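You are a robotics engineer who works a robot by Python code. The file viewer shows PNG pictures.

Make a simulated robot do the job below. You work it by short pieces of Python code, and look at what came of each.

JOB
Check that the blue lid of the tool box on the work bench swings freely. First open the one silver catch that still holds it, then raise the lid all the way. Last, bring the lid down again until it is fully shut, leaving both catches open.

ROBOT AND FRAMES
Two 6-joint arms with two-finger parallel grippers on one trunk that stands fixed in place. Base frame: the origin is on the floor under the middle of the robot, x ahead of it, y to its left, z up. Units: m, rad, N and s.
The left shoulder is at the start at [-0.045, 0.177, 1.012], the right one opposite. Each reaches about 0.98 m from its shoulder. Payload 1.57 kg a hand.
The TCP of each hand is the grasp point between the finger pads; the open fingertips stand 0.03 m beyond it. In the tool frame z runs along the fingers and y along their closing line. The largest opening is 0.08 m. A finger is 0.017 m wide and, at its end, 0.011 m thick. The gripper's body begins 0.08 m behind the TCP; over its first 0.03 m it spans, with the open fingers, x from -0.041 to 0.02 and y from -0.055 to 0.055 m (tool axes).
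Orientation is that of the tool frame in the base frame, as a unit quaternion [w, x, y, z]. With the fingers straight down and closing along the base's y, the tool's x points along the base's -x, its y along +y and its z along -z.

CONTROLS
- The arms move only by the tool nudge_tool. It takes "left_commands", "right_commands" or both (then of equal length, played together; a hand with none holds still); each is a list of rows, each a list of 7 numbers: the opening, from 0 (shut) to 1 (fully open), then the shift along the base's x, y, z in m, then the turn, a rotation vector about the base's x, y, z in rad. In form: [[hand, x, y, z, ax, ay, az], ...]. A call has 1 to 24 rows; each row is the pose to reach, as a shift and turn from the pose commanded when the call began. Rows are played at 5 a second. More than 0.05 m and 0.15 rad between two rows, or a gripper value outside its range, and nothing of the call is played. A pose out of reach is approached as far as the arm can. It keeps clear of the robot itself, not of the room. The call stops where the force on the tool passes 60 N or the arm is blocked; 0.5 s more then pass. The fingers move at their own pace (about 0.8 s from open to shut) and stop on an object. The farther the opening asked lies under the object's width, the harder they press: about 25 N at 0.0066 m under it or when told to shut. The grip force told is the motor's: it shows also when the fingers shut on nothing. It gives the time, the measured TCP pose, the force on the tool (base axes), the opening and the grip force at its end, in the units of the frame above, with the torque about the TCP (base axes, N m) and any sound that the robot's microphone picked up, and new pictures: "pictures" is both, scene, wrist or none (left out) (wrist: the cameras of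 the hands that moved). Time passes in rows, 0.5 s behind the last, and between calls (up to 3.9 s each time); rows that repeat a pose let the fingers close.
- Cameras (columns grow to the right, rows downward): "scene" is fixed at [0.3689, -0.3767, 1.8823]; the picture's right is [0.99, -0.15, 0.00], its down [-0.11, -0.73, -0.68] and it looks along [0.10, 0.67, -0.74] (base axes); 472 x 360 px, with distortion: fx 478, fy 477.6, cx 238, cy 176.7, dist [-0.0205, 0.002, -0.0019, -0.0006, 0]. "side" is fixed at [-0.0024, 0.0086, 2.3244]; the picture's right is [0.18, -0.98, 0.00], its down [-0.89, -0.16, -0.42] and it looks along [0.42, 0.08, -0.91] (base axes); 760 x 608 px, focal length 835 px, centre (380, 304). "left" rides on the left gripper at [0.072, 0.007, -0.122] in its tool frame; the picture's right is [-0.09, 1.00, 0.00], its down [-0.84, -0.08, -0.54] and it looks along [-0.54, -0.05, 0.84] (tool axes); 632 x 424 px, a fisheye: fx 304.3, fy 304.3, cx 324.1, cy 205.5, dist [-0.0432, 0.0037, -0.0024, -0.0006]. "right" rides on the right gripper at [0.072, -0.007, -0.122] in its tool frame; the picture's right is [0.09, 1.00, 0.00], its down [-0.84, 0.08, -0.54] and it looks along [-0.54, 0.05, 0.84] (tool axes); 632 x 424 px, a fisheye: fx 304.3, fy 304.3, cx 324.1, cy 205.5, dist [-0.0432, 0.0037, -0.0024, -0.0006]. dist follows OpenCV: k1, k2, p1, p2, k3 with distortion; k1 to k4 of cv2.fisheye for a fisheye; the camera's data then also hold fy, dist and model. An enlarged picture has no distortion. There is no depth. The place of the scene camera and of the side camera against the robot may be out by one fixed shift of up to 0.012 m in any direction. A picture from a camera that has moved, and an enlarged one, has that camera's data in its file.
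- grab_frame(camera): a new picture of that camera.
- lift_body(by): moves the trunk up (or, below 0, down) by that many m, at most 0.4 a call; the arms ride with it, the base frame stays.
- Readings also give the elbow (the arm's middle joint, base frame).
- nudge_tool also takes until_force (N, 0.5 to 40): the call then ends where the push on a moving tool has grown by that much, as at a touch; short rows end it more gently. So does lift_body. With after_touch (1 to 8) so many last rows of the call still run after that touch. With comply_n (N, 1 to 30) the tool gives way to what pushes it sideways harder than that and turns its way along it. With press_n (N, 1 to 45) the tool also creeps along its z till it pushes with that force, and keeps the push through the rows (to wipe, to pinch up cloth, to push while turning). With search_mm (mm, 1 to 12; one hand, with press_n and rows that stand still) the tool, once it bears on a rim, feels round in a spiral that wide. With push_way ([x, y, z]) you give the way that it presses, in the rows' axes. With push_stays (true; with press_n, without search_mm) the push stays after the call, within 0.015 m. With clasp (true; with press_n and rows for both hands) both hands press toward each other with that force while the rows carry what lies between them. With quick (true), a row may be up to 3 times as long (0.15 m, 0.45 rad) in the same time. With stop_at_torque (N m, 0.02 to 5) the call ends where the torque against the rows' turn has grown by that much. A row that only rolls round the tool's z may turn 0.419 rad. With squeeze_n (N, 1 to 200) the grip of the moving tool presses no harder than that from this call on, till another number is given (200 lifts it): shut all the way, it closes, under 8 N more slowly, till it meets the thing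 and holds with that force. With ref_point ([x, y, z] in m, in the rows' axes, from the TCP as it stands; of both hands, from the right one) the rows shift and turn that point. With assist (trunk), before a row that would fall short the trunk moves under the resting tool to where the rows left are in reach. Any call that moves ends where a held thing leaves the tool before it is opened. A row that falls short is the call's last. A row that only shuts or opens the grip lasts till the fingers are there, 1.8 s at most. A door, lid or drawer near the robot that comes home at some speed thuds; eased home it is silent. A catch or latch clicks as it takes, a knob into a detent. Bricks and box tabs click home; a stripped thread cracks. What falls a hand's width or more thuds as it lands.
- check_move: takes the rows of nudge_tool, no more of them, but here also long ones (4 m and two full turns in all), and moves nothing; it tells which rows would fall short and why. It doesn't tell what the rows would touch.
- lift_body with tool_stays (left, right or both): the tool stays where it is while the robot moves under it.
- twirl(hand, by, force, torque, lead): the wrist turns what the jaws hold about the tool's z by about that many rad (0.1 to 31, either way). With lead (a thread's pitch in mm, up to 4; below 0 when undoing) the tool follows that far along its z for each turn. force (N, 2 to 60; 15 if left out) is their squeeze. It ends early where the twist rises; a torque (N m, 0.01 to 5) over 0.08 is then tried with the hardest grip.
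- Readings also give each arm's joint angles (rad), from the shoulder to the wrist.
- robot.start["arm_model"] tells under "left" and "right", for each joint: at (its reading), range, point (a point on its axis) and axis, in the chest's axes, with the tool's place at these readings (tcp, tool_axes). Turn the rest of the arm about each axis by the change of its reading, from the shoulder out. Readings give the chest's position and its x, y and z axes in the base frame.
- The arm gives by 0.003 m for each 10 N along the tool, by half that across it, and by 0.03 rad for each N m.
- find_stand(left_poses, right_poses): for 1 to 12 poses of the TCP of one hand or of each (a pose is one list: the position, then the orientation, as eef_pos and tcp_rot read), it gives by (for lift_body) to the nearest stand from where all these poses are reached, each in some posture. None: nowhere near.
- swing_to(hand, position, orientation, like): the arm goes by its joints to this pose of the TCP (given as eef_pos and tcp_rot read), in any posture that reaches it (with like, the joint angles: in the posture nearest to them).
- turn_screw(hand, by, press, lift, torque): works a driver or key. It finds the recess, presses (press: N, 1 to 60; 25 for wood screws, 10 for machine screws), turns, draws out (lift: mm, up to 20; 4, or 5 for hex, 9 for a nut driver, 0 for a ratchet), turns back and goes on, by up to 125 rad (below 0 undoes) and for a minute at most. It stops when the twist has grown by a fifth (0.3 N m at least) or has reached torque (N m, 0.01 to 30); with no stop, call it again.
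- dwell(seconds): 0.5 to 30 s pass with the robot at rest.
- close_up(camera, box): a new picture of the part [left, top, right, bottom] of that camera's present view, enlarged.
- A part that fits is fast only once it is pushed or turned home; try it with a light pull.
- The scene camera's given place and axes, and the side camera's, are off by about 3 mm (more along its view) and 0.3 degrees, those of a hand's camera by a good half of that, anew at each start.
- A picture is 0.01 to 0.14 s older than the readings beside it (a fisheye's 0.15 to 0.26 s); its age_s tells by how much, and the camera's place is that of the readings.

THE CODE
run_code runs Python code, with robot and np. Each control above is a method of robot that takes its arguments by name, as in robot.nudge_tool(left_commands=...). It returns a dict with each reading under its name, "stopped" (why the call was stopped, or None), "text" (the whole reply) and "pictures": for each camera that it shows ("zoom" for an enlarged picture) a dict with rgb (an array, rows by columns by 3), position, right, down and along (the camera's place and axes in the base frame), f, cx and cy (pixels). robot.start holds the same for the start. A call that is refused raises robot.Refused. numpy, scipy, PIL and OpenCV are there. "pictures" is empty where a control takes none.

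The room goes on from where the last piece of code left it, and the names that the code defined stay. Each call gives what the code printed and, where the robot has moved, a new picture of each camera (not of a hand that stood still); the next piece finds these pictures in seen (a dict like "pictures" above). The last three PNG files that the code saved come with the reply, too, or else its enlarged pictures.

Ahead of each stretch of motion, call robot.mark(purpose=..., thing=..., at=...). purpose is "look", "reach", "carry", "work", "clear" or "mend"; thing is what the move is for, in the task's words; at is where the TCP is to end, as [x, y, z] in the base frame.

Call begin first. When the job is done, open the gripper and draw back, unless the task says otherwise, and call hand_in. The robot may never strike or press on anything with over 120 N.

Request:
begin()

```text
The code runs in /workdir/runs/start0.
time_s: 0.0
left_eef_pos: [0.3374, 0.2391, 1.3469]
left_tcp_rot: [0.0, 0.0, 1.0, 0.0]
left_ft_force: [-0.4, -0.6, 0.4]
left_ft_torque: [0.01, 0.01, 0.01]
left_gripper_width: 0.0801
left_grasp_force: 0.0
left_joint angles: [0.201, 0.093, 0.0, 0.627, 0.024, 1.449, -0.202]
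left_elbow: [0.027, 0.1814, 1.3467]
right_eef_pos: [0.3473, -0.0445, 1.348]
right_tcp_rot: [-0.001, 0.0, 1.0, 0.0]
right_ft_force: [0.1, -0.4, -0.7]
right_ft_torque: [-0.04, 0.0, -0.01]
right_gripper_width: 0.0801
right_grasp_force: 0.1
right_joint angles: [-0.391, 0.213, 0.0, 0.585, -0.047, 1.456, 0.394]
right_elbow: [0.0605, -0.1493, 1.3378]
trunk travel left (down, up): [-0.292, 0.036]
chest position: [-0.0745, -0.0003, 1.0157]
chest axes: [[0.9923, 0.0002, -0.124], [-0.0002, 1.0, 0.0], [0.124, 0.0, 0.9923]]
at 0 s; pictures: scene, right, left, side
```

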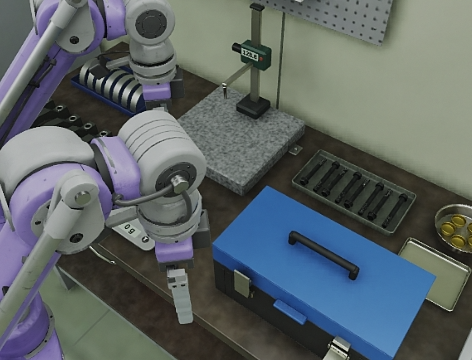

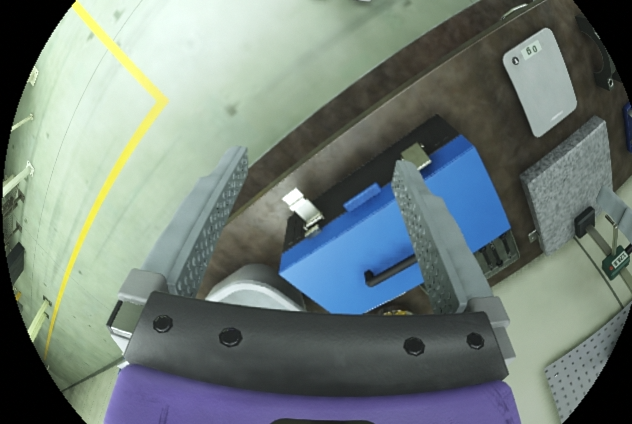

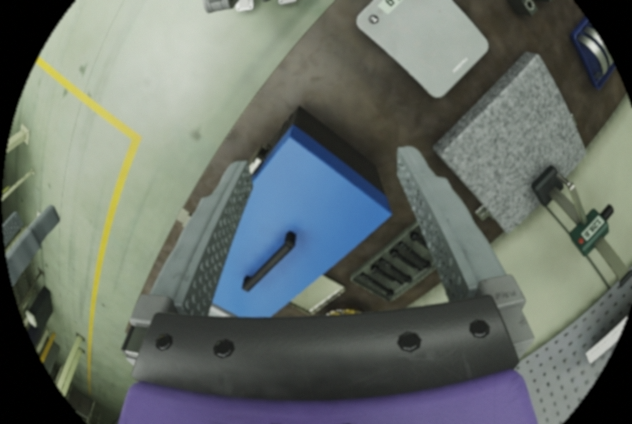

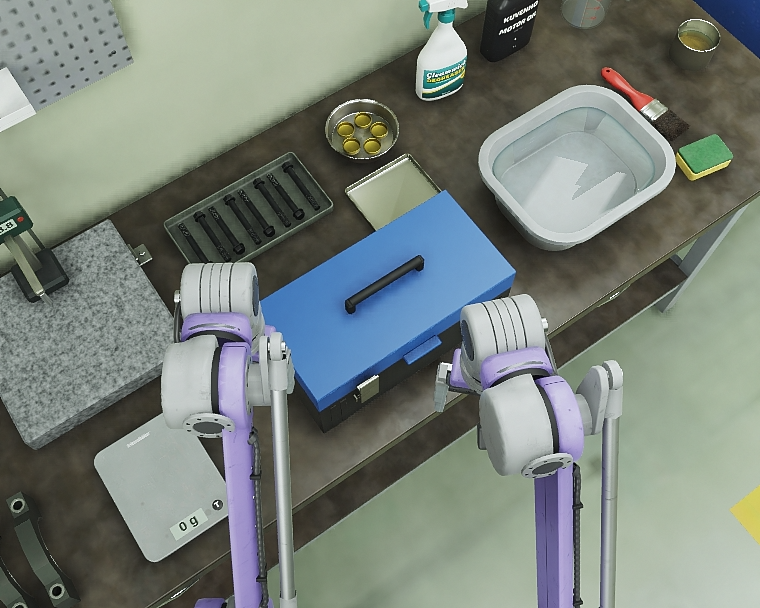

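```python
print(robot.start.keys())
print(robot.start['arm_model'])
for k,v in robot.start['pictures'].items():
    print(k,{a:b for a,b in v.items() if a!='rgb'})
r1=robot.close_up(camera='scene',box=[200,240,310,325])
r2=robot.close_up(camera='side',box=[320,320,460,432])
r3=robot.close_up(camera='right',box=[270,110,460,260])
```

```text
dict_keys(['stopped', 'text', 'time_s', 'left_eef_pos', 'left_tcp_rot', 'left_ft_force', 'left_ft_torque', 'left_gripper_width', 'left_grasp_force', 'left_joint angles', 'left_elbow', 'right_eef_pos', 'right_tcp_rot', 'right_ft_force', 'right_ft_torque', 'right_gripper_width', 'right_grasp_force', 'right_joint angles', 'right_elbow', 'trunk travel left (down, up)', 'chest position', 'chest axes', 'pictures', 'arm_model'])
{'left': {'at': [0.20071, 0.09233, 0.0, 0.62588, 0.02496, 1.44897, -0.20211], 'range': [[-2.25147, 2.25147], [-0.90757, 1.46608], [0.0, 0.0], [0.48869, 2.9147], [-2.86234, 2.86234], [-2.00713, 2.00713], [-3.00197, 3.00197]], 'point': [[0.03, 0.1766, -0.1619], [0.03, 0.1766, 0.0], [0.0393, 0.1785, 0.1025], [0.061, 0.1829, 0.3417], [0.2429, 0.2199, 0.5985], [0.3409, 0.2398, 0.5985], [0.3489, 0.2398, 0.534]], 'axis': [[0.0, 0.0, 1.0], [0.0, 0.0, 0.0], [0.0, 0.0, 0.0], [0.0, 0.0, 0.0], [-0.9799, -0.1995, 0.0], [-0.1994, 0.9796, -0.0249], [-0.1241, -0.0001, 0.9923]], 'slides': [False, False, False, False, False, False, False], 'tcp': [0.3682, 0.2398, 0.3802], 'tool_axes': [[-0.9923, -0.0003, -0.1241], [-0.0003, 1.0, 0.0], [0.1241, 0.0001, -0.9923]]}, 'right': {'at': [-0.39165, 0.21223, 0.0, 0.58469, -0.04765, 1.45578, 0.39427], 'range': [[-2.25147, 2.25147], [-0.90757, 1.46608], [0.0, 0.0], [0.48869, 2.9147], [-2.86234, 2.86234], [-2.00713, 2.00713], [-3.00197, 3.00197]], 'point': [[0.03, -0.1766, -0.1619], [0.03, -0.1766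, 0.0], [0.05, -0.1683, 0.1007], [0.0968, -0.149, 0.3355], [0.2584, -0.0822, 0.5997], [0.3508, -0.044, 0.5997], [0.3589, -0.044, 0.5352]], 'axis': [[0.0, 0.0, -1.0], [0.0, 0.0, 0.0], [0.0, 0.0, 0.0], [0.0, 0.0, 0.0], [0.9243, 0.3818, 0.0], [-0.3813, 0.9232, -0.0477], [0.1242, 0.0, -0.9923]], 'slides': [False, False, False, False, False, False, False], 'tcp': [0.3781, -0.044, 0.3814], 'tool_axes': [[-0.9923, -0.0002, -0.1242], [-0.0002, 1.0, 0.0], [0.1242, 0.0, -0.9923]]}}
scene {'position': array([ 0.3689, -0.3767,  1.8823]), 'right': array([ 0.9894, -0.1451,  0.    ]), 'down': array([-0.1069, -0.7292, -0.6759]), 'along': array([ 0.0981,  0.6687, -0.737 ]), 'f': 478.0, 'cx': 238.0, 'cy': 176.7, 'fy': 477.6, 'dist': array([-0.0205,  0.002 , -0.0019, -0.0006,  0.    ]), 'model': 'radial', 'age_s': 0.023}
right {'position': array([ 0.2753, -0.0505,  1.4686]), 'right': array([-0.0924,  0.9957,  0.0015]), 'down': array([0.8375, 0.0769, 0.5411]), 'along': array([ 0.5386,  0.0513, -0.841 ]), 'f': 304.3, 'cx': 324.1, 'cy': 205.5, 'fy': 304.3, 'dist': array([-0.0432,  0.0037, -0.0024, -0.0006]), 'model': 'fisheye', 'age_s': 0.232}
left {'position': array([0.2651, 0.2457, 1.4689]), 'right': array([ 9.350e-02,  9.956e-01, -5.000e-04]), 'down': array([ 0.8373, -0.0783,  0.5411]), 'along': array([ 0.5387, -0.0511, -0.8409]), 'f': 304.3, 'cx': 324.1, 'cy': 205.5, 'fy': 304.3, 'dist': array([-0.0432,  0.0037, -0.0024, -0.0006]), 'model': 'fisheye', 'age_s': 0.187}
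side {'position': array([-0.0024,  0.0086,  2.3244]), 'right': array([ 0.1796, -0.9837,  0.    ]), 'down': array([-0.8917, -0.1628, -0.4223]), 'along': array([ 0.4154,  0.0758, -0.9065]), 'f': 835.2, 'cx': 380.0, 'cy': 304.0, 'age_s': 0.052}
at 0 s; pictures: 002_zoom.png, 003_zoom.png, 004_zoom.png
```

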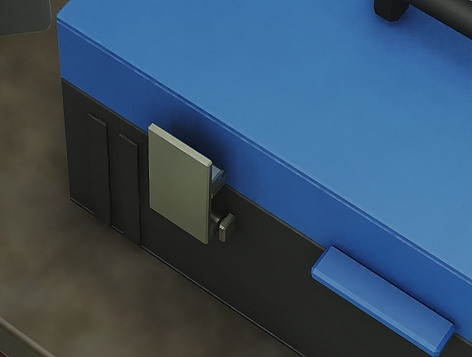

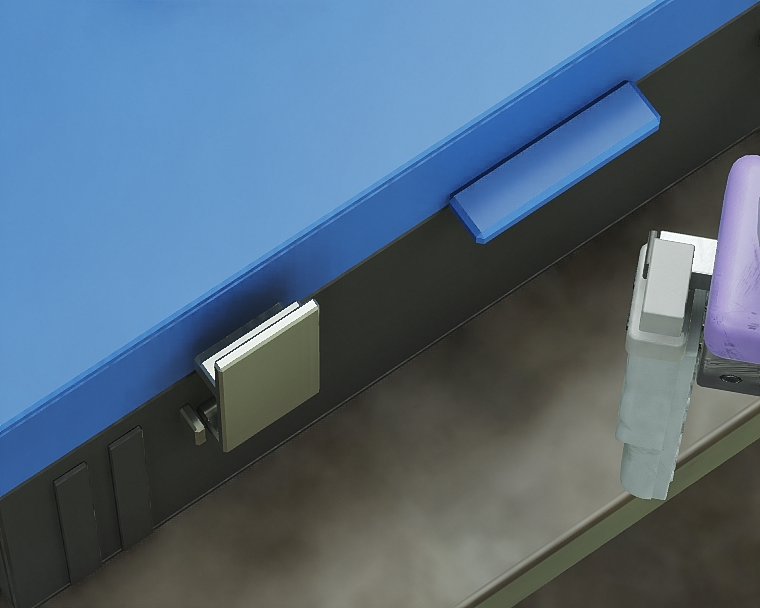

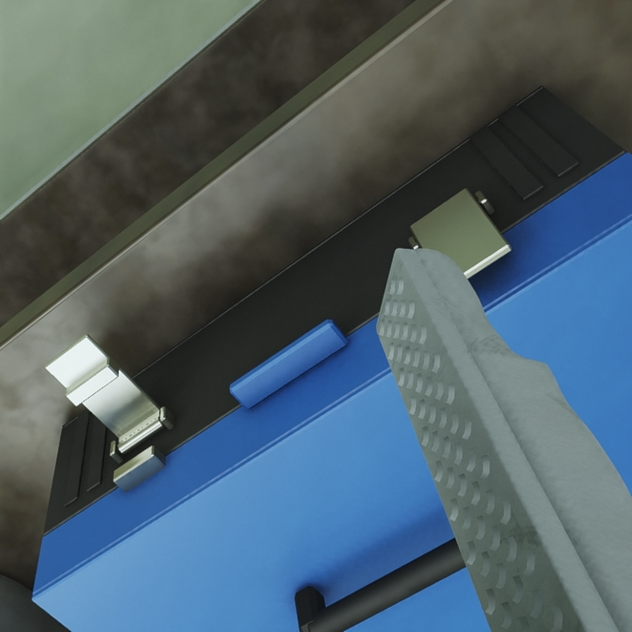

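```python
from PIL import Image
Z={}
def zoom(name,cam,box,save=True):
    r=robot.close_up(camera=cam,box=box)
    p=r['pictures']['zoom']; Z[name]=p
    if save: Image.fromarray(p['rgb']).save(name+'.png')
    print(name,{a:(np.round(b,4) if not isinstance(b,str) else b) for a,b in p.items() if a!='rgb'},p['rgb'].shape)
    return p
Z['s1']=r1['pictures']['zoom'];Z['d1']=r2['pictures']['zoom'];Z['r1']=r3['pictures']['zoom']
zoom('s_open','scene',[305,320,365,360])
zoom('r_open','right',[278,183,333,243])
zoom('s_cl','scene',[218,262,268,302])
```

```text
s_open {'position': array([ 0.3689, -0.3767,  1.8823]), 'right': array([ 0.9894, -0.1451,  0.    ]), 'down': array([-0.1069, -0.7292, -0.6759]), 'along': array([ 0.0981,  0.6687, -0.737 ]), 'f': np.float64(3724.0), 'cx': np.float64(-524.6), 'cy': np.float64(-1093.2), 'age_s': np.float64(0.023)} (357, 472, 3)
r_open {'position': array([ 0.2753, -0.0505,  1.4686]), 'right': array([-0.0924,  0.9957,  0.0015]), 'down': array([0.8375, 0.0769, 0.5411]), 'along': array([ 0.5386,  0.0513, -0.841 ]), 'f': np.float64(2357.7), 'cx': np.float64(462.4), 'cy': np.float64(256.3), 'age_s': np.float64(0.232)} (632, 632, 3)
s_cl {'position': array([ 0.3689, -0.3767,  1.8823]), 'right': array([ 0.9894, -0.1451,  0.    ]), 'down': array([-0.1069, -0.7292, -0.6759]), 'along': array([ 0.0981,  0.6687, -0.737 ]), 'f': np.float64(4236.0), 'cx': np.float64(191.3), 'cy': np.float64(-757.9), 'age_s': np.float64(0.023)} (357, 472, 3)
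at 0 s; pictures: s_open.png, r_open.png, s_cl.png
```

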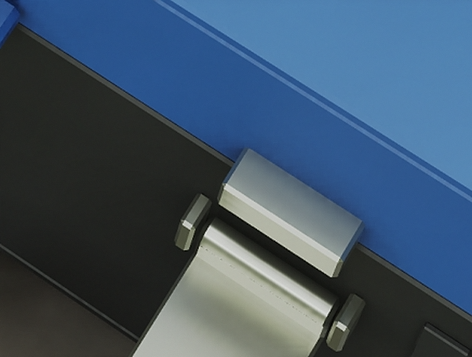

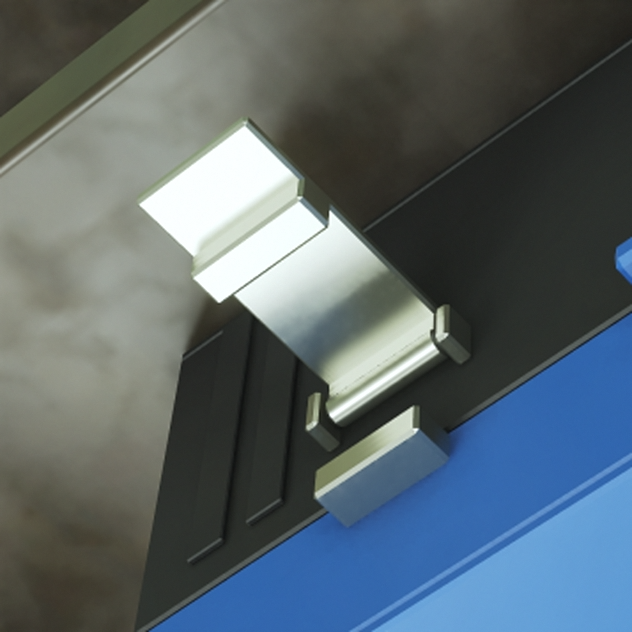

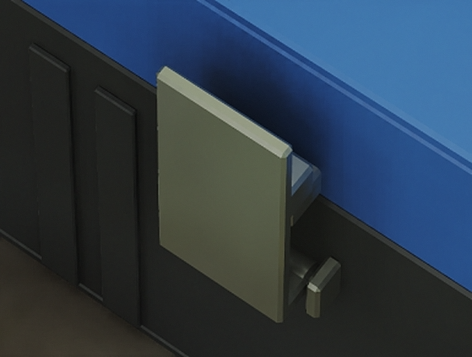

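```python
import cv2
def ray(p,uv):
    u,v=uv
    m=p.get('model')
    K=np.array([[p['f'],0,p['cx']],[0,p.get('fy',p['f']),p['cy']],[0,0,1.]])
    if m=='fisheye':
        xy=cv2.fisheye.undistortPoints(np.array([[[u,v]]],float),K,np.array(p['dist'],float))[0,0]
    elif m=='radial':
        xy=cv2.undistortPoints(np.array([[[u,v]]],float),K,np.array(p['dist'],float))[0,0]
    else:
        xy=[(u-p['cx'])/p['f'],(v-p['cy'])/p['f']]
    d=xy[0]*np.array(p['right'])+xy[1]*np.array(p['down'])+np.array(p['along'])
    return np.array(p['position']),d/np.linalg.norm(d)
def proj(p,X):
    X=np.atleast_2d(X)-np.array(p['position'])
    C=np.stack([X@p['right'],X@p['down'],X@p['along']],1)
    K=np.array([[p['f'],0,p['cx']],[0,p.get('fy',p['f']),p['cy']],[0,0,1.]])
    m=p.get('model')
    if m=='fisheye':
        return cv2.fisheye.projectPoints(C[None],np.zeros(3),np.zeros(3),K,np.array(p['dist'],float))[0].reshape(-1,2)
    d=np.array(p['dist'],float) if m=='radial' else None
    return cv2.projectPoints(C,np.zeros(3),np.zeros(3),K,d)[0].reshape(-1,2)
def tri(*obs):
    A=np.zeros((3,3));b=np.zeros(3);R=[]
    for p,uv in obs:
        o,d=ray(p,uv);M=np.eye(3)-np.outer(d,d);A+=M;b+=M@o;R.append((o,M))
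    X=np.linalg.solve(A,b)
    return X,[round(float(np.linalg.norm(M@(X-o))),4) for o,M in R]
def onz(p,uv,z):
    o,d=ray(p,uv);return o+d*(z-o[2])/d[2]
np.set_printoptions(precision=4,suppress=True)
zoom('s_box','scene',[200,170,450,360])
zoom('d_box','side',[235,180,535,440])
zoom('r_box','right',[270,100,520,330])
```

```text
s_box {'position': array([ 0.3689, -0.3767,  1.8823]), 'right': array([ 0.9894, -0.1451,  0.    ]), 'down': array([-0.1069, -0.7292, -0.6759]), 'along': array([ 0.0981,  0.6687, -0.737 ]), 'f': np.float64(888.6), 'cx': np.float64(72.5), 'cy': np.float64(12.4), 'age_s': np.float64(0.023)} (357, 472, 3)
d_box {'position': array([-0.0024,  0.0086,  2.3244]), 'right': array([ 0.1796, -0.9837,  0.    ]), 'down': array([-0.8917, -0.1628, -0.4223]), 'along': array([ 0.4154,  0.0758, -0.9065]), 'f': np.float64(1953.2), 'cx': np.float64(368.3), 'cy': np.float64(290.0), 'age_s': np.float64(0.052)} (608, 760, 3)
r_box {'position': array([ 0.2753, -0.0505,  1.4686]), 'right': array([-0.0924,  0.9957,  0.0015]), 'down': array([0.8375, 0.0769, 0.5411]), 'along': array([ 0.5386,  0.0513, -0.841 ]), 'f': np.float64(612.3), 'cx': np.float64(117.6), 'cy': np.float64(287.3), 'age_s': np.float64(0.232)} (632, 632, 3)
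at 0 s; pictures: s_box.png, d_box.png, r_box.png
```

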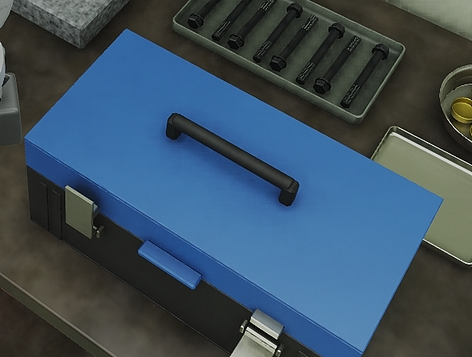

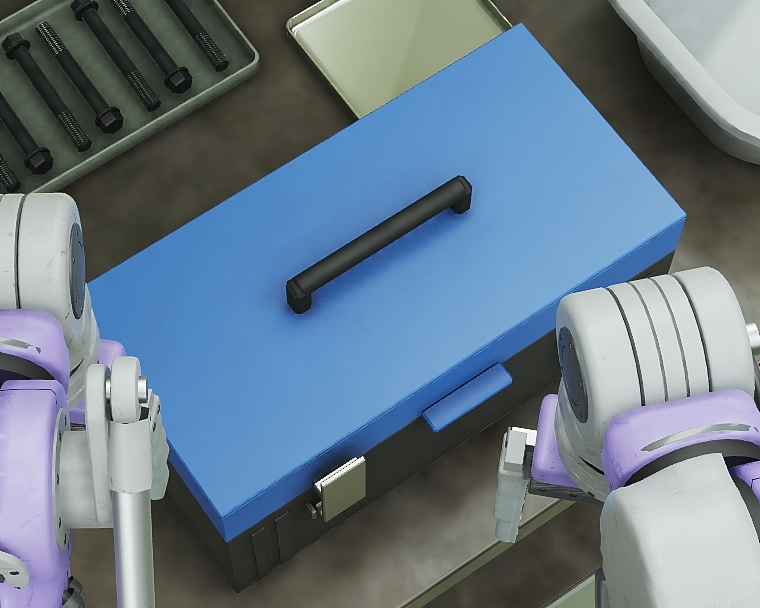

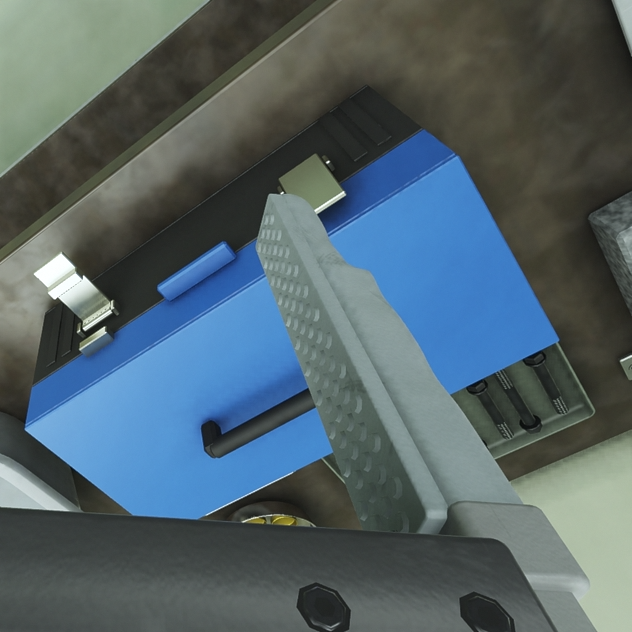

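```python
zoom('l_box','left',[200,95,420,325])
s,d,r=Z['s_box'],Z['d_box'],Z['r_box']
print('FL',tri((s,(24,137)),(d,(222,517)),(r,(458,153))))
print('FR',tri((s,(362,353)),(d,(686,215)),(r,(24,427))))
print('BL',tri((s,(126,28)),(r,(559,341))))
print('BR',tri((s,(444,200)),(d,(521,23))))
print('FL seam',tri((s,(26,165)),(d,(226,542)),(r,(423,129))))
print('FL bottom',tri((s,(30,218)),(d,(236,592)),(r,(367,86))))
for n,o in dict(FL=[(s,(24,137)),(d,(222,517)),(r,(458,153))],FR=[(s,(362,353)),(d,(686,215)),(r,(24,427))]).items():
    print(n,tri(o[0],o[1]),tri(o[0],o[2]),tri(o[1],o[2]))
```

```text
l_box {'position': array([0.2651, 0.2457, 1.4689]), 'right': array([ 0.0935,  0.9956, -0.0005]), 'down': array([ 0.8373, -0.0783,  0.5411]), 'along': array([ 0.5387, -0.0511, -0.8409]), 'f': np.float64(735.2), 'cx': np.float64(358.6), 'cy': np.float64(301.9), 'age_s': np.float64(0.187)} (632, 632, 3)
FL (array([0.3938, 0.1813, 1.0792]), [0.0043, 0.0075, 0.007])
FR (array([ 0.6727, -0.0991,  1.0801]), [0.0029, 0.0053, 0.0052])
BL (array([0.5329, 0.3114, 1.0927]), [0.0044, 0.0044])
BR (array([0.8159, 0.0404, 1.0711]), [0.0036, 0.0036])
FL seam (array([0.3949, 0.1827, 1.0221]), [0.0039, 0.008, 0.0082])
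FL bottom (array([0.3955, 0.1846, 0.8975]), [0.003, 0.0088, 0.0085])
FL (array([0.3936, 0.1822, 1.0689]), [0.0043, 0.0043]) (array([0.3982, 0.1859, 1.075 ]), [0.0043, 0.0043]) (array([0.3869, 0.1765, 1.0967]), [0.0058, 0.0058])
FR (array([ 0.6742, -0.1002,  1.0726]), [0.0031, 0.0031]) (array([ 0.6774, -0.0979,  1.0778]), [0.003, 0.003]) (array([ 0.6551, -0.0957,  1.1021]), [0.0027, 0.0027])
at 0 s; pictures: l_box.png
```

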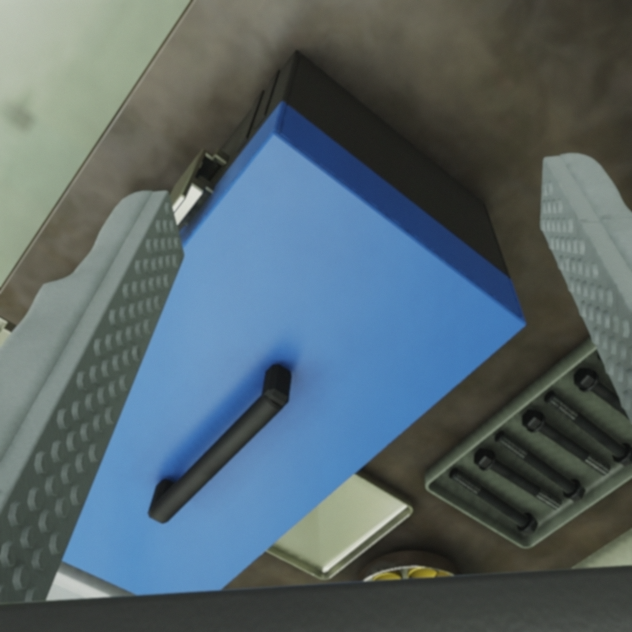

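```python
from scipy.optimize import least_squares
from scipy.spatial.transform import Rotation as Rot
camof=lambda n:{'s':'scene','d':'side','r':'right','l':'left'}[n[0]]
# box frame: u along front from FL to FR, v from the front to the back, z absolute
names=['x0','y0','yaw','L','W','zt','zs','zb','cu0','cu1','cv','czt','czb','tu0','tu1','tv','tz']
init=[.39,.18,-0.788,.395,.19,1.08,1.025,.90,.075,.115,-.017,1.06,1.0,.16,.24,-.02,1.035]
def Pm(q,u,v,z):
    U=np.array([np.cos(q['yaw']),np.sin(q['yaw']),0]);V=np.array([-U[1],U[0],0])
    return np.array([q['x0'],q['y0'],z])+u*U+v*V
def pts(q):
    return dict(FL=Pm(q,0,0,q['zt']),FR=Pm(q,q['L'],0,q['zt']),BL=Pm(q,0,q['W'],q['zt']),BR=Pm(q,q['L'],q['W'],q['zt']),
     FLs=Pm(q,0,0,q['zs']),FLb=Pm(q,0,0,q['zb']),BLs=Pm(q,0,q['W'],q['zs']),BLb=Pm(q,0,q['W'],q['zb']),FRs=Pm(q,q['L'],0,q['zs']),FRb=Pm(q,q['L'],0,q['zb']),
     cTL=Pm(q,q['cu0'],q['cv'],q['czt']),cTR=Pm(q,q['cu1'],q['cv'],q['czt']),cBL=Pm(q,q['cu0'],q['cv'],q['czb']),cBR=Pm(q,q['cu1'],q['cv'],q['czb']),
     tBL=Pm(q,q['tu0'],0,q['tz']),tBR=Pm(q,q['tu1'],0,q['tz']),tFL=Pm(q,q['tu0'],q['tv'],q['tz']),tFR=Pm(q,q['tu1'],q['tv'],q['tz']))
OBS=[('s_box','FL',24,137),('d_box','FL',222,517),('r_box','FL',458,153),('l_box','FL',276,132),
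('s_box','FR',362,353),('d_box','FR',686,215),('r_box','FR',24,427),('r1','FR',32,598),
('s_box','BL',126,28),('r_box','BL',559,341),('l_box','BL',526,323),
('s_box','BR',444,200),('d_box','BR',521,23),
('s_box','FLs',26,165),('d_box','FLs',226,542),('r_box','FLs',423,129),('l_box','FLs',284,100),('s1','FLs',61,78),('r1','FLs',626,152),('s1','FL',56,17),
('s_box','FLb',30,218),('d_box','FLb',236,592),('r_box','FLb',367,86),('l_box','FLb',297,50),('r1','FLb',543,86),('s1','FLb',70,200),
('l_box','BLs',511,278),('l_box','BLb',485,203),('r1','FRs',43,535),('r1','FRb',63,425),
('s_cl','cTL',157,77),('s_cl','cTR',286,157),('s_cl','cBL',160,245),('s_cl','cBR',279,322),
('d1','cTL',219,368),('d1','cTR',319,304),('d1','cBL',226,451),('d1','cBR',319,391),
('r1','cBL',466,188),('r1','cTL',510,247),('r1','cBR',410,226),
('s1','tBL',331,245),('s1','tFL',312,270),('s1','tFR',439,348),('s1','tBR',454,323),
('d1','tBL',450,197),('d1','tFL',480,238),('d1','tFR',660,118),('d1','tBR',629,81),
('r1','tFL',333,323),('r1','tFR',230,389),('r1','tBL',347,343),('r1','tBR',246,409)]
cams=['scene','side','right','left']
def adj(p,c):
    R=Rot.from_rotvec(c[3:]).as_matrix()
    p2=dict(p);p2['position']=np.array(p['position'])+c[:3]
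    for k in('right','down','along'):p2[k]=R@np.array(p[k])
    return p2
def res(x):
    q=dict(zip(names,x));C=dict(zip(cams,x[len(names):].reshape(-1,6)));P=pts(q);o=[]
    for n,k,u,v in OBS:
        p=adj(Z[n],C[camof(n)]);dist=np.linalg.norm(P[k]-p['position'])
        sig=np.hypot(1.0,0.0006*p['f']/dist)
        o+=list((proj(p,P[k])[0]-[u,v])/sig)
    for c in cams:
        fx=c in('scene','side')
        o+=list(C[c][:3]/(0.007 if fx else 0.0015))+list(C[c][3:]/np.radians(0.3 if fx else 0.17))
    return np.array(o)
sol=least_squares(res,np.r_[init,np.zeros(24)],x_scale=0.01)
q=dict(zip(names,sol.x));C=dict(zip(cams,sol.x[len(names):].reshape(-1,6)))
sd=np.sqrt(np.diag(np.linalg.inv(sol.jac.T@sol.jac)))
for n,s_ in zip(names,sd):print(n,round(q[n],4),round(s_,4))
print(C);print(np.round(sol.fun[:2*len(OBS)],1))
```

```text
x0 0.3992 0.0016
y0 0.1865 0.0015
yaw -0.7887 0.0023
L 0.3976 0.0023
W 0.1992 0.0013
zt 1.0795 0.0028
zs 1.0246 0.0031
zb 0.9024 0.0038
cu0 0.0701 0.0005
cu1 0.1049 0.0007
cv -0.0173 0.0005
czt 1.0681 0.003
czb 0.9925 0.0034
tu0 0.165 0.001
tu1 0.2332 0.0013
tv -0.0161 0.0004
tz 1.0332 0.0031
{'scene': array([ 0.0027,  0.0006,  0.0082,  0.0026,  0.0026, -0.0025]), 'side': array([ 0.0057,  0.0059, -0.    ,  0.0017, -0.0048, -0.0031]), 'right': array([ 0.0002,  0.0003, -0.0008, -0.0041, -0.0003,  0.0028]), 'left': array([-0.0006, -0.0006,  0.0004,  0.0009, -0.0007, -0.0016])}
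[-0.   0.3 -0.6 -0.1 -0.2  1.8 -0.6 -0.6 -0.  -0.8  0.9  1.   0.3  0.6
 -0.3 -0.4  0.3  0.4 -0.6 -0.4 -0.1 -0.3 -1.1 -0.9  0.6  0.1  0.  -0.1
  0.5  0.3  0.1 -0.5 -0.2 -0.  -0.5 -0.2  0.2 -0.6 -0.2 -0.8  0.1  0.9
  1.2  0.7 -0.2 -1.   0.4 -0.4 -0.6  0.  -0.4 -0.7 -0.1  0.5  0.5  0.9
 -0.2 -0.1 -0.7  0.5  0.4 -1.1 -0.5 -0.4  0.3 -0.3  0.5  0.8  0.6  0.3
 -0.2  0.4 -0.1  0.1  0.  -0.4 -0.1  0.1 -0.7 -1.1  0.2  0.2  0.4 -0.3
  0.4 -0.3 -1.   2.2  1.1  1.3 -0.8 -0.5 -0.5 -0.8 -0.4  0.3 -0.4 -0.8
 -0.7  0.2  1.   0.9  0.9  0.2  1.7 -0.3]
at 0 s; pictures: none, as the robot has not moved
```

```python
U=np.array([np.cos(q['yaw']),np.sin(q['yaw']),0]);V=np.array([-U[1],U[0],0]);K=np.array([0,0,1.]);O=np.array([q['x0'],q['y0'],0])
B=lambda u,v,z:O+u*U+v*V+z*K
toB=lambda X:np.array([(X-O)@U,(X-O)@V,X[2]])
A=lambda n:adj(Z[n],C[camof(n)])
def onu(p,uv,u):
    o,d=ray(p,uv);return toB(o+d*(u-(o-O)@U)/(d@U))
def tb(*o):
    X,e=tri(*[(A(n),uv) for n,uv in o]);return toB(X),e
uo0=q['L']-q['cu1'];uo1=q['L']-q['cu0']
print('open tip L',onu(A('r_open'),(246,119),uo0),'R',onu(A('r_open'),(138,202),uo1))
print('rib base L',onu(A('r_open'),(301,178),uo0),'rib top L',onu(A('r_open'),(303,197),uo0),onu(A('r_open'),(328,226),uo0))
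print('rib top R',onu(A('r_open'),(193,275),uo1),onu(A('r_open'),(220,303),uo1))
print('keeper',onu(A('r_open'),(416,406),uo0),onu(A('r_open'),(418,432),uo0),onu(A('r_open'),(448,460),uo0))
print('keeper s',onu(A('s_open'),(247,149),uo0),onu(A('s_open'),(223,183),uo0),onu(A('s_open'),(219,204),uo0))
print('bracket',onu(A('s_cl'),(313,286),q['cu1']+.004),onu(A('s_cl'),(313,316),q['cu1']+.004),onu(A('s_cl'),(336,261),q['cu1']+.004))
print('plate top back',onu(A('s_cl'),(165,66),q['cu0']),onu(A('s_cl'),(292,147),q['cu1']))
print('pin',onu(A('s_open'),(208,232),uo0),onu(A('s_open'),(330,312),uo1))
print('handle L top',tb(('s_box',(174,119)),('d_box',(296,287)),('l_box',(276,396))))
print('handle R top',tb(('s_box',(291,185)),('d_box',(462,184)),('l_box',(159,513)),('r_box',(213,450))))
zoom('d_cl','side',[345,365,395,410])
zoom('l_cl','left',[238,138,288,188])
zoom('s_tab','scene',[265,292,315,332])
```

```text
open tip L [ 0.2926 -0.0779  0.9876] R [ 0.3275 -0.0776  0.9883]
rib base L [ 0.2926 -0.0584  0.9891] rib top L [ 0.2926 -0.057   0.996 ] [ 0.2926 -0.048   0.9977]
rib top R [ 0.3275 -0.0573  0.996 ] [ 0.3275 -0.0476  0.9968]
keeper [ 0.2926 -0.0147  1.0339] [ 0.2926 -0.0137  1.0427] [ 0.2926 -0.0031  1.0424]
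keeper s [0.2926 0.0161 1.0032] [0.2926 0.0024 1.0084] [0.2926 0.0059 0.9898]
bracket [ 0.1089 -0.01    1.004 ] [ 0.1089 -0.0095  0.9891] [ 0.1089 -0.0007  1.0022]
plate top back [ 0.0701 -0.0146  1.0678] [ 0.1049 -0.0144  1.0678]
pin [0.2926 0.0043 0.9761] [ 0.3275 -0.0012  0.9883]
handle L top (array([0.1288, 0.0993, 1.1103]), [0.0004, 0.001, 0.0006])
handle R top (array([0.2683, 0.0989, 1.1113]), [0.0005, 0.0011, 0.0006, 0.001])
d_cl {'position': array([-0.0024,  0.0086,  2.3244]), 'right': array([ 0.1796, -0.9837,  0.    ]), 'down': array([-0.8917, -0.1628, -0.4223]), 'along': array([ 0.4154,  0.0758, -0.9065]), 'f': np.float64(11284.9), 'cx': np.float64(515.1), 'cy': np.float64(-824.2), 'age_s': np.float64(0.052)} (608, 760, 3)
l_cl {'position': array([0.2651, 0.2457, 1.4689]), 'right': array([ 0.0935,  0.9956, -0.0005]), 'down': array([ 0.8373, -0.0783,  0.5411]), 'along': array([ 0.5387, -0.0511, -0.8409]), 'f': np.float64(2357.7), 'cx': np.float64(807.6), 'cy': np.float64(659.4), 'age_s': np.float64(0.187)} (632, 632, 3)
s_tab {'position': array([ 0.3689, -0.3767,  1.8823]), 'right': array([ 0.9894, -0.1451,  0.    ]), 'down': array([-0.1069, -0.7292, -0.6759]), 'along': array([ 0.0981,  0.6687, -0.737 ]), 'f': np.float64(4210.0), 'cx': np.float64(-224.1), 'cy': np.float64(-1019.0), 'age_s': np.float64(0.023)} (357, 472, 3)
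at 0 s; pictures: d_cl.png, l_cl.png, s_tab.png
```

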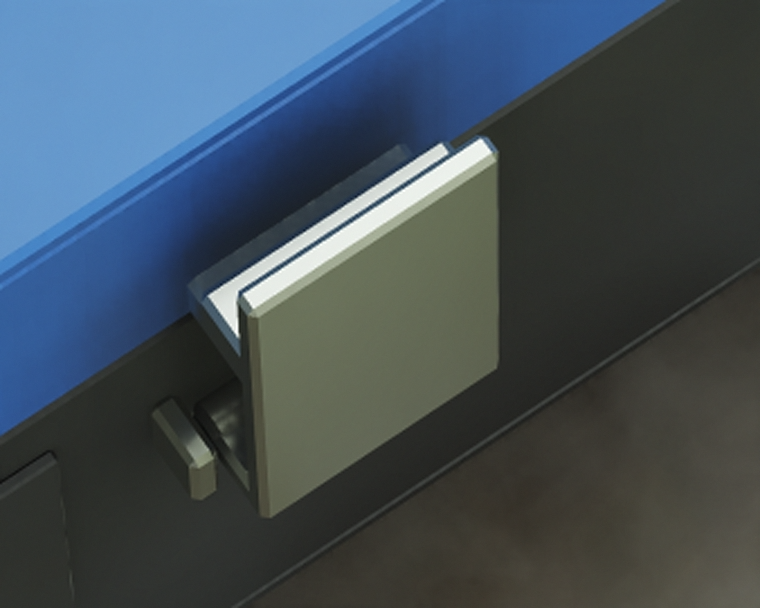

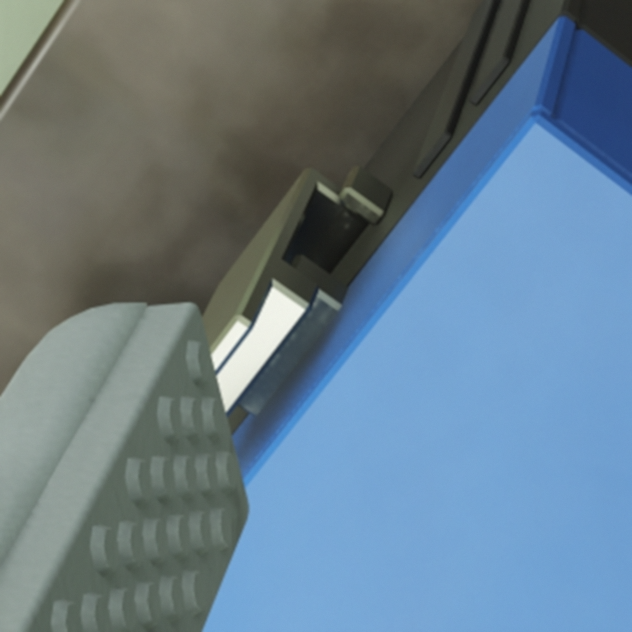

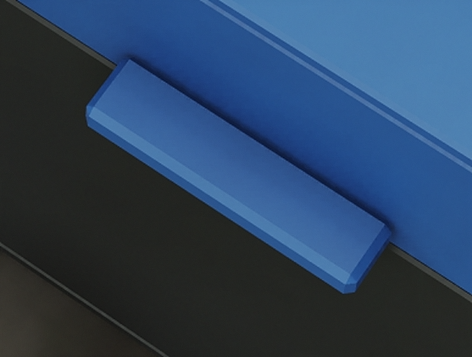

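```python
print('keeper back L top',tb(('s_open',(247,149)),('r_open',(448,460))))
print('keeper back R top',tb(('s_open',(362,221)),('r_open',(347,528))))
print('keeper front L top',tb(('s_open',(223,183)),('r_open',(418,432))))
print('keeper front R top',tb(('s_open',(340,257)),('r_open',(316,499))))
print('keeper front L bot',tb(('s_open',(219,204)),('r_open',(414,406))))
print('keeper front R bot',tb(('s_open',(332,277)),('r_open',(316,470))))
print('bracket L top',tb(('s_open',(187,224)),('r_open',(442,337))))
print('bracket R top',tb(('s_open',(342,324)),('r_open',(312,425))))
for n in ['s_open','s_cl','s1','s_tab','s_box']:
    p=Z[n];print(n,p['f'],p['cx'],p['cy'],p['rgb'].shape)
zoom('s_open2','scene',[300,300,380,360])
```

```text
keeper back L top (array([0.2958, 0.0004, 1.036 ]), [0.0002, 0.0002])
keeper back R top (array([0.3262, 0.0001, 1.0375]), [0.0001, 0.0001])
keeper front L top (array([ 0.2954, -0.0109,  1.0371]), [0.0003, 0.0003])
keeper front R top (array([ 0.3261, -0.0108,  1.0375]), [0.0, 0.0])
keeper front L bot (array([ 0.2962, -0.0115,  1.0272]), [0.0002, 0.0002])
keeper front R bot (array([ 0.3262, -0.0115,  1.0272]), [0.0001, 0.0001])
bracket L top (array([ 0.29  , -0.0091,  1.0023]), [0.0, 0.0])
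bracket R top (array([ 0.332 , -0.0084,  1.0016]), [0.0002, 0.0002])
s_open 3724.0 -524.6 -1093.2 (357, 472, 3)
s_cl 4236.0 191.3 -757.9 (357, 472, 3)
s1 1992.7 164.5 -264.4 (357, 472, 3)
s_tab 4210.0 -224.1 -1019.0 (357, 472, 3)
s_box 888.6 72.5 12.4 (357, 472, 3)
s_open2 {'position': array([ 0.3689, -0.3767,  1.8823]), 'right': array([ 0.9894, -0.1451,  0.    ]), 'down': array([-0.1069, -0.7292, -0.6759]), 'along': array([ 0.0981,  0.6687, -0.737 ]), 'f': np.float64(2790.1), 'cx': np.float64(-363.0), 'cy': np.float64(-722.6), 'age_s': np.float64(0.023)} (357, 472, 3)
at 0 s; pictures: s_open2.png
```

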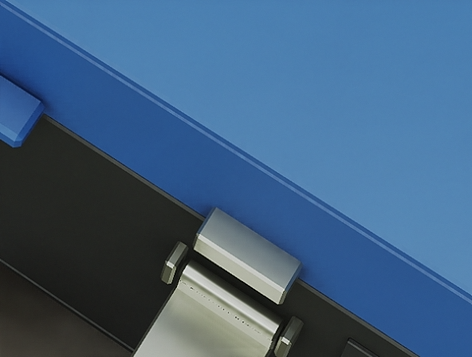

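```python
def Rq(qq): return Rot.from_quat([qq[1],qq[2],qq[3],qq[0]])
def qR(R): x=R.as_quat();return [float(x[3]),float(x[0]),float(x[1]),float(x[2])]
st=robot.start
Pt=np.array(st['right_eef_pos']);Rt=Rq(st['right_tcp_rot'])
def ontool(p,uv,y,Pt=Pt,Rt=Rt):
    o,d=ray(p,uv);o=Rt.inv().apply(o-Pt);d=Rt.inv().apply(d);return o+d*(y-o[1])/d[1]
for uv in [(269,194),(256,247),(300,380),(357,528),(420,525),(345,365)]:
    print(uv,ontool(Z['r_box'],uv,0.04))
for uv in [(396,249),(376,328),(420,440),(487,630),(545,570),(470,410)]:
    print(uv,ontool(Z['r1'],uv,0.04))
sd_=adj(st['pictures']['side'],C['side'])
for uv in [(300,505),(450,405),(700,232),(130,210),(400,62)]:
    print('bench',toB(onz(sd_,uv,q['zb'])))
def Rtilt(t):
    # t: degrees below level, pointing to the box's back; fingers close along the box's length
    t=np.radians(t);z=V*np.cos(t)-K*np.sin(t);y=-U;x=np.cross(y,z)
    return Rot.from_matrix(np.stack([x,y,z],1))
print(Rtilt(90).as_matrix())
H=np.array([q['W']+0.002,q['zs']])
def lidpt(vz,th,H=None):
    H=globals()['H'] if H is None else H
    a=np.radians(th);d=np.array(vz)-H
    return H+np.array([d[0]*np.cos(a)+d[1]*np.sin(a),-d[0]*np.sin(a)+d[1]*np.cos(a)])
uc=(q['tu0']+q['tu1'])/2
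def lidpose(th,t,piv=(-0.0115,1.030),off=0.023):
    vz=lidpt(piv,th);R=Rtilt(t);return B(uc,*vz)-R.apply([0,0,off]),R
for th,t in [(0,0),(0,20),(0,35),(90,30),(100,20),(100,30),(110,10),(110,20),(110,25),(120,10),(120,15),(120,20),(130,10)]:
    P,R=lidpose(th,t)
    r=robot.find_stand(right_poses=[list(map(float,P))+qR(R)])
    print(th,t,P,r['text'])
```

```text
(269, 194) [0.0095 0.04   0.028 ]
(256, 247) [-0.0065  0.04    0.028 ]
(300, 380) [-0.0096  0.04   -0.0236]
(357, 528) [-0.0091  0.04   -0.0593]
(420, 525) [ 0.0065  0.04   -0.07  ]
(345, 365) [ 0.0069  0.04   -0.0382]
(396, 249) [0.0094 0.04   0.0282]
(376, 328) [-0.0068  0.04    0.0286]
(420, 440) [-0.0068  0.04   -0.0069]
(487, 630) [-0.0083  0.04   -0.0436]
(545, 570) [ 0.0074  0.04   -0.0496]
(470, 410) [ 0.008   0.04   -0.0203]
bench [-0.1013 -0.0815  0.9024]
bench [ 0.213  -0.0838  0.9024]
bench [ 0.8287 -0.0777  0.9024]
bench [-0.0679  0.6036  0.9024]
bench [0.5911 0.6061 0.9024]
[[-0.7095 -0.7047  0.    ]
 [-0.7047  0.7095  0.    ]
 [-0.      0.     -1.    ]]
0 0 [0.515  0.0209 1.03  ] by: 0.0
0 20 [0.516  0.0219 1.0379] by: 0.0
0 35 [0.518  0.0239 1.0432] by: 0.0
90 30 [0.672  0.1768 1.2487] by: 0.0
100 20 [0.6969 0.2016 1.2409] by: 0.0
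100 30 [0.6981 0.2028 1.2446] by: None
110 10 [0.7214 0.2259 1.2266] by: 0.0
110 20 [0.7221 0.2267 1.2304] by: None
110 25 [0.7227 0.2272 1.2323] by: None
120 10 [0.745  0.2493 1.21  ] by: None
120 15 [0.7453 0.2496 1.212 ] by: None
120 20 [0.7457 0.25   1.2139] by: None
130 10 [0.7661 0.2703 1.188 ] by: None
at 0 s; pictures: scene, side
```

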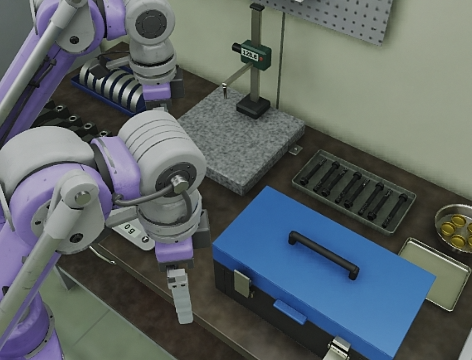

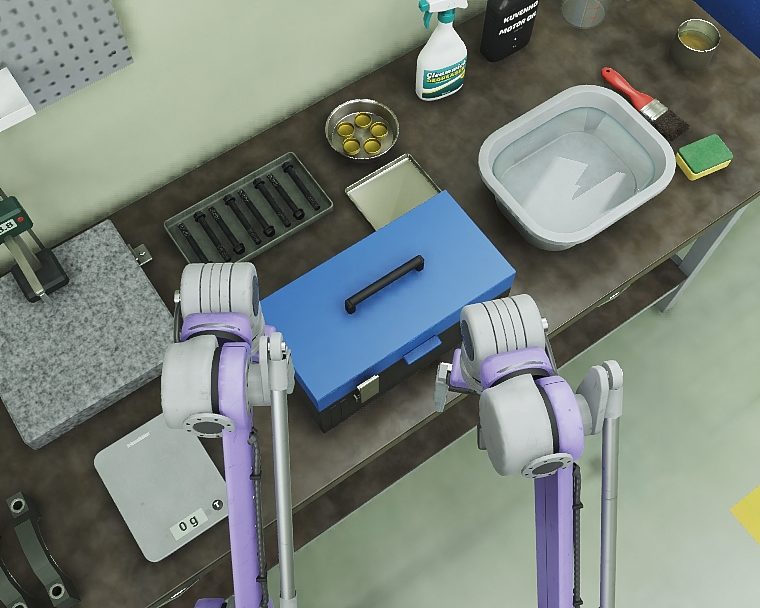

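```python
am=st['arm_model']
for h in('left','right'):
    p=np.array(am[h]['point']);print(h,np.linalg.norm(p[3]-p[1]),np.linalg.norm(p[4]-p[3]),np.linalg.norm(p[5]-p[4]),np.linalg.norm(np.array(am[h]['tcp'])-p[5]))
def ik(h,P,R,rd=st):
    Cp=np.array(rd['chest position']);Ca=np.array(rd['chest axes'])
    Pw=Ca@(P-R.apply([0,0,0.22])-Cp);Rc=Ca@R.as_matrix()
    sh=np.array(am[h]['point'][1]);d=Pw-sh
    yaw=np.arctan2(d[1],d[0]);rr=np.hypot(d[0],d[1])-0.1;D=np.hypot(rr,d[2]);l1,l2=0.3432,0.3169
    g=np.arctan2(rr,d[2])
    a=g-np.arccos(np.clip((l1*l1+D*D-l2*l2)/(2*l1*D),-1,1));b=g+np.arccos(np.clip((l2*l2+D*D-l1*l1)/(2*l2*D),-1,1))
    Rw=Rot.from_rotvec([0,0,-yaw]).as_matrix()@Rc;z=Rw[:,2]
    j6=np.arccos(z[0]);j5=np.arctan2(z[1],-z[2])
    R0=(Rot.from_rotvec([j5,0,0])*Rot.from_rotvec([0,j6+np.pi/2,0])).as_matrix()
    M=R0.T@Rw;j7=np.arctan2(M[1,0],M[0,0])
    return np.array([yaw,a,b,j5,j6,j7,D])
print(ik('right',Pt,Rt),st['right_joint angles'])
for th,t in [(0,0),(0,20),(0,35),(45,20),(90,30),(100,20),(100,30),(110,0),(110,10),(110,20),(110,25),(120,0),(120,10),(120,20),(120,30),(130,10),(130,25)]:
    P,R=lidpose(th,t)
    r=robot.find_stand(left_poses=[list(map(float,P))+qR(R)])
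    r_=robot.find_stand(right_poses=[list(map(float,P))+qR(R)])
    print(th,t,'R',np.round(ik('right',P,R),3),r_['text'],'L',np.round(ik('left',P,R),3),r['text'])
def rows_from(P0,R0,lst):
    return [[float(g)]+list(map(float,P-P0))+list(map(float,(R*R0.inv()).as_rotvec())) for g,P,R in lst]
for tend in [(110,20),(115,15),(120,10),(120,20)]:
    lst=[(1,*lidpose(0,25)),(1,*lidpose(45,20)),(1,*lidpose(90,15)),(1,*lidpose(*tend))]
    print(tend,robot.check_move(right_commands=rows_from(Pt,Rt,lst))['text'])
```

```text
left 0.34316115747560944 0.3168640875833044 0.10000004999998748 0.2200004090905288
right 0.3431971008036053 0.31682556715012755 0.0999849988748312 0.22000040909052873
[ 0.3915  0.2145  0.58   -0.0469  1.4578  0.3944  0.6491] [-0.391, 0.213, 0.0, 0.585, -0.047, 1.456, 0.394]
0 0 R [ 0.107  0.338  2.511  1.711  0.684 -1.767  0.308] by: 0.0 L [-0.662  0.555  2.355  1.66   1.448 -1.669  0.411] by: 0.0
0 20 R [ 0.132  0.137  2.207  1.143  0.668 -1.318  0.338] by: 0.0 L [-0.646  0.385  2.123  1.308  1.406 -1.617  0.427] by: 0.0
0 35 R [ 0.177  0.088  2.     0.74   0.739 -0.991  0.382] by: 0.0 L [-0.596  0.306  1.949  1.037  1.357 -1.547  0.45 ] by: 0.0
45 20 R [ 0.229  0.068  1.689  1.084  0.58  -1.244  0.455] by: 0.0 L [-0.536  0.237  1.661  1.301  1.301 -1.588  0.5  ] by: 0.0
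90 30 R [ 0.39   0.579  1.152  0.635  0.549 -0.808  0.633] by: 0.0 L [-0.246  0.462  1.22   1.063  1.043 -1.394  0.613] by: 0.0
100 20 R [ 0.398  0.612  1.267  0.92   0.437 -1.057  0.625] by: 0.0 L [-0.215  0.474  1.347  1.259  0.992 -1.487  0.598] by: 0.0
100 30 R [ 0.412  0.837  0.945  0.604  0.535 -0.772  0.659] by: None L [-0.19   0.547  1.175  1.046  0.995 -1.362  0.628] by: 0.0
110 0 R [ 0.404  0.67   1.522  1.803  0.391 -1.874  0.601] by: 0.0 L [-0.181  0.525  1.61   1.678  0.969 -1.719  0.565] by: 0.0
110 10 R [ 0.409  0.686  1.377  1.332  0.371 -1.436  0.621] by: 0.0 L [-0.177  0.518  1.48   1.465  0.95  -1.597  0.585] by: 0.0
110 20 R [ 0.419  0.787  1.162  0.893  0.421 -1.027  0.649] by: None L [-0.163  0.549  1.33   1.248  0.943 -1.468  0.61 ] by: 0.0
110 25 R [ 0.425  0.946  0.946  0.719  0.468 -0.869  0.665] by: None L [-0.153  0.584  1.243  1.139  0.946 -1.4    0.625] by: 0.0
120 0 R [ 0.421  0.804  1.467  1.814  0.375 -1.885  0.624] by: 0.0 L [-0.135  0.599  1.61   1.681  0.924 -1.725  0.578] by: 0.0
120 10 R [ 0.426  0.84   1.302  1.321  0.354 -1.424  0.643] by: None L [-0.132  0.592  1.481  1.462  0.905 -1.591  0.596] by: 0.0
120 20 R [ 0.435  1.011  1.011  0.869  0.409 -1.001  0.669] by: None L [-0.119  0.627  1.326  1.237  0.901 -1.449  0.62 ] by: 0.0
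120 30 R [ 0.447  0.973  0.973  0.554  0.516 -0.714  0.701] by: None L [-0.097  0.74   1.109  1.012  0.915 -1.303  0.649] by: None
130 10 R [ 0.44   1.109  1.109  1.312  0.341 -1.414  0.66 ] by: None L [-0.094  0.667  1.494  1.458  0.867 -1.586  0.605] by: 0.0
130 25 R [ 0.454  1.037  1.037  0.674  0.45  -0.819  0.7  ] by: None L [-0.072  0.75   1.234  1.111  0.872 -1.356  0.641] by: None
(110, 20) every row is in reach
(115, 15) every row is in reach
(120, 10) every row is in reach
(120, 20) right hand would fall short: row 4 (row 4: the arm is stretched; short by 0.011 m and 0.0 rad; no clear posture reaches the last pose from here; with assist the robot looks for a place from which the rows are in reach)
at 0 s; pictures: scene, side
```

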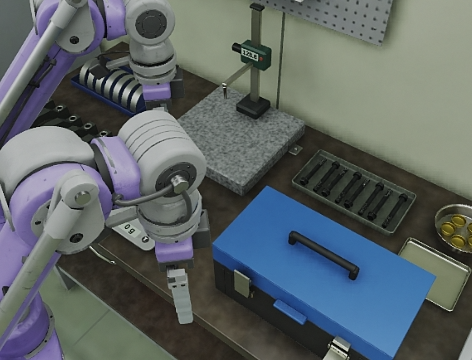

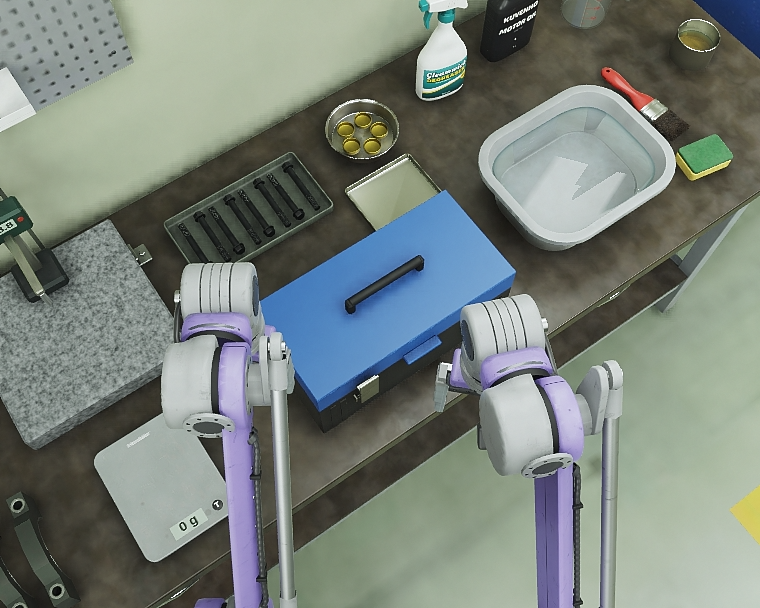

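```python
ucat=(q['cu0']+q['cu1'])/2
PV=np.array([-0.005,0.9962])
def catchpose(al,t,piv=(-0.016,1.057),off=0.019):
    vz=lidpt(piv,-al,PV);R=Rtilt(t);return B(ucat,*vz)-R.apply([0,0,off]),R
for al,t in[(0,90),(30,68),(60,48),(90,30)]:
    P,R=catchpose(al,t);print(al,t,toB(P),ik('right',P,R))
Pg,Rg=catchpose(0,90);Ppre=Pg+K*0.045
lst=[(0.7,Ppre,Rg),(0.7,Pg,Rg)]+[(0.44,*catchpose(a,t)) for a,t in[(30,68),(60,48),(90,30)]]+[(1,*lidpose(0,20))]
ck=robot.check_move(right_commands=rows_from(Pt,Rt,lst))['text'];print(ck)
cmd=[Pt.copy(),Rt]
def show(r):
    print('stopped',r['stopped']);print(r['text'])
    print('box coords',toB(np.array(r['right_eef_pos'])),'F(u,v,z)',np.array([U,V,K])@np.array(r['right_ft_force']))
def go(lst,**kw):
    global last
    r=robot.nudge_tool(right_commands=rows_from(cmd[0],cmd[1],lst),**kw);last=r
    if r['stopped'] or 'comply_n' in kw: cmd[:]=[np.array(r['right_eef_pos']),Rq(r['right_tcp_rot'])]
    else: cmd[:]=[lst[-1][1].copy(),lst[-1][2]]
    show(r);return r
ease=lambda s:0.5-0.5*np.cos(np.pi*s)
def bez(Ps,s):
    Ps=[np.array(p) for p in Ps]
    while len(Ps)>1:Ps=[a*(1-s)+b*s for a,b in zip(Ps[:-1],Ps[1:])]
    return Ps[0]
def slerp(R0,R1,s):return Rot.from_rotvec((R1*R0.inv()).as_rotvec()*s)*R0
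if ck.startswith('every'):
    n=11;ctrl=[Pt,Ppre+K*0.09,Ppre]
    lst=[(1-0.3*ease(i/n),bez(ctrl,ease(i/n)),slerp(Rt,Rg,ease(i/n))) for i in range(1,n+1)]
    robot.mark(purpose='reach',thing='silver catch',at=list(map(float,Pg)))
    go(lst)
```

```text
0 90 [ 0.0875 -0.016   1.076 ] [ 0.5671  0.3686  1.4983 -0.067   1.466  -0.2112  0.5577]
30 68 [ 0.0875 -0.052   1.061 ] [ 0.5025  0.0421  1.7006  0.0551  1.0939 -0.3099  0.4463]
60 48 [ 0.0875 -0.0759  1.0312] [ 0.4206 -0.1229  1.9464  0.2871  0.7859 -0.515   0.338 ]
90 30 [ 0.0875 -0.0823  0.9947] [ 0.3505 -0.0527  2.3037  0.684   0.5726 -0.8666  0.2537]
every row is in reach
stopped None
time_s: 2.7
left_eef_pos: [0.3375, 0.2391, 1.3469]
left_tcp_rot: [0.0, 0.0, 1.0, 0.0]
left_ft_force: [-0.5, 0.9, 0.3]
left_ft_torque: [0.02, 0.0, 0.02]
left_gripper_width: 0.0801
left_grasp_force: 0.1
left_joint angles: [0.201, 0.093, 0.0, 0.627, 0.024, 1.449, -0.202]
left_elbow: [0.027, 0.1814, 1.3467]
right_eef_pos: [0.4489, 0.1126, 1.1194]
right_tcp_rot: [0.002, -0.38, 0.925, -0.001]
right_ft_force: [-0.4, 0.0, -0.1]
right_ft_torque: [0.02, 0.01, -0.03]
right_gripper_width: 0.056
right_grasp_force: 0.0
right_joint angles: [-0.572, 0.374, 0.0, 1.358, -0.072, 1.464, -0.202]
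right_elbow: [0.0981, -0.109, 1.3176]
right joints allow a turn about the tool's z of: [3.142, -2.793]
trunk travel left (down, up): [-0.292, 0.036]
chest position: [-0.0744, -0.0003, 1.0157]
chest axes: [[0.9923, 0.0, -0.1241], [0.0, 1.0, 0.0], [0.1241, 0.0, 0.9923]]
box coords [ 0.0875 -0.0168  1.1194] F(u,v,z) [-0.2819 -0.2838 -0.1   ]
at 3 s; pictures: scene, right, side
```

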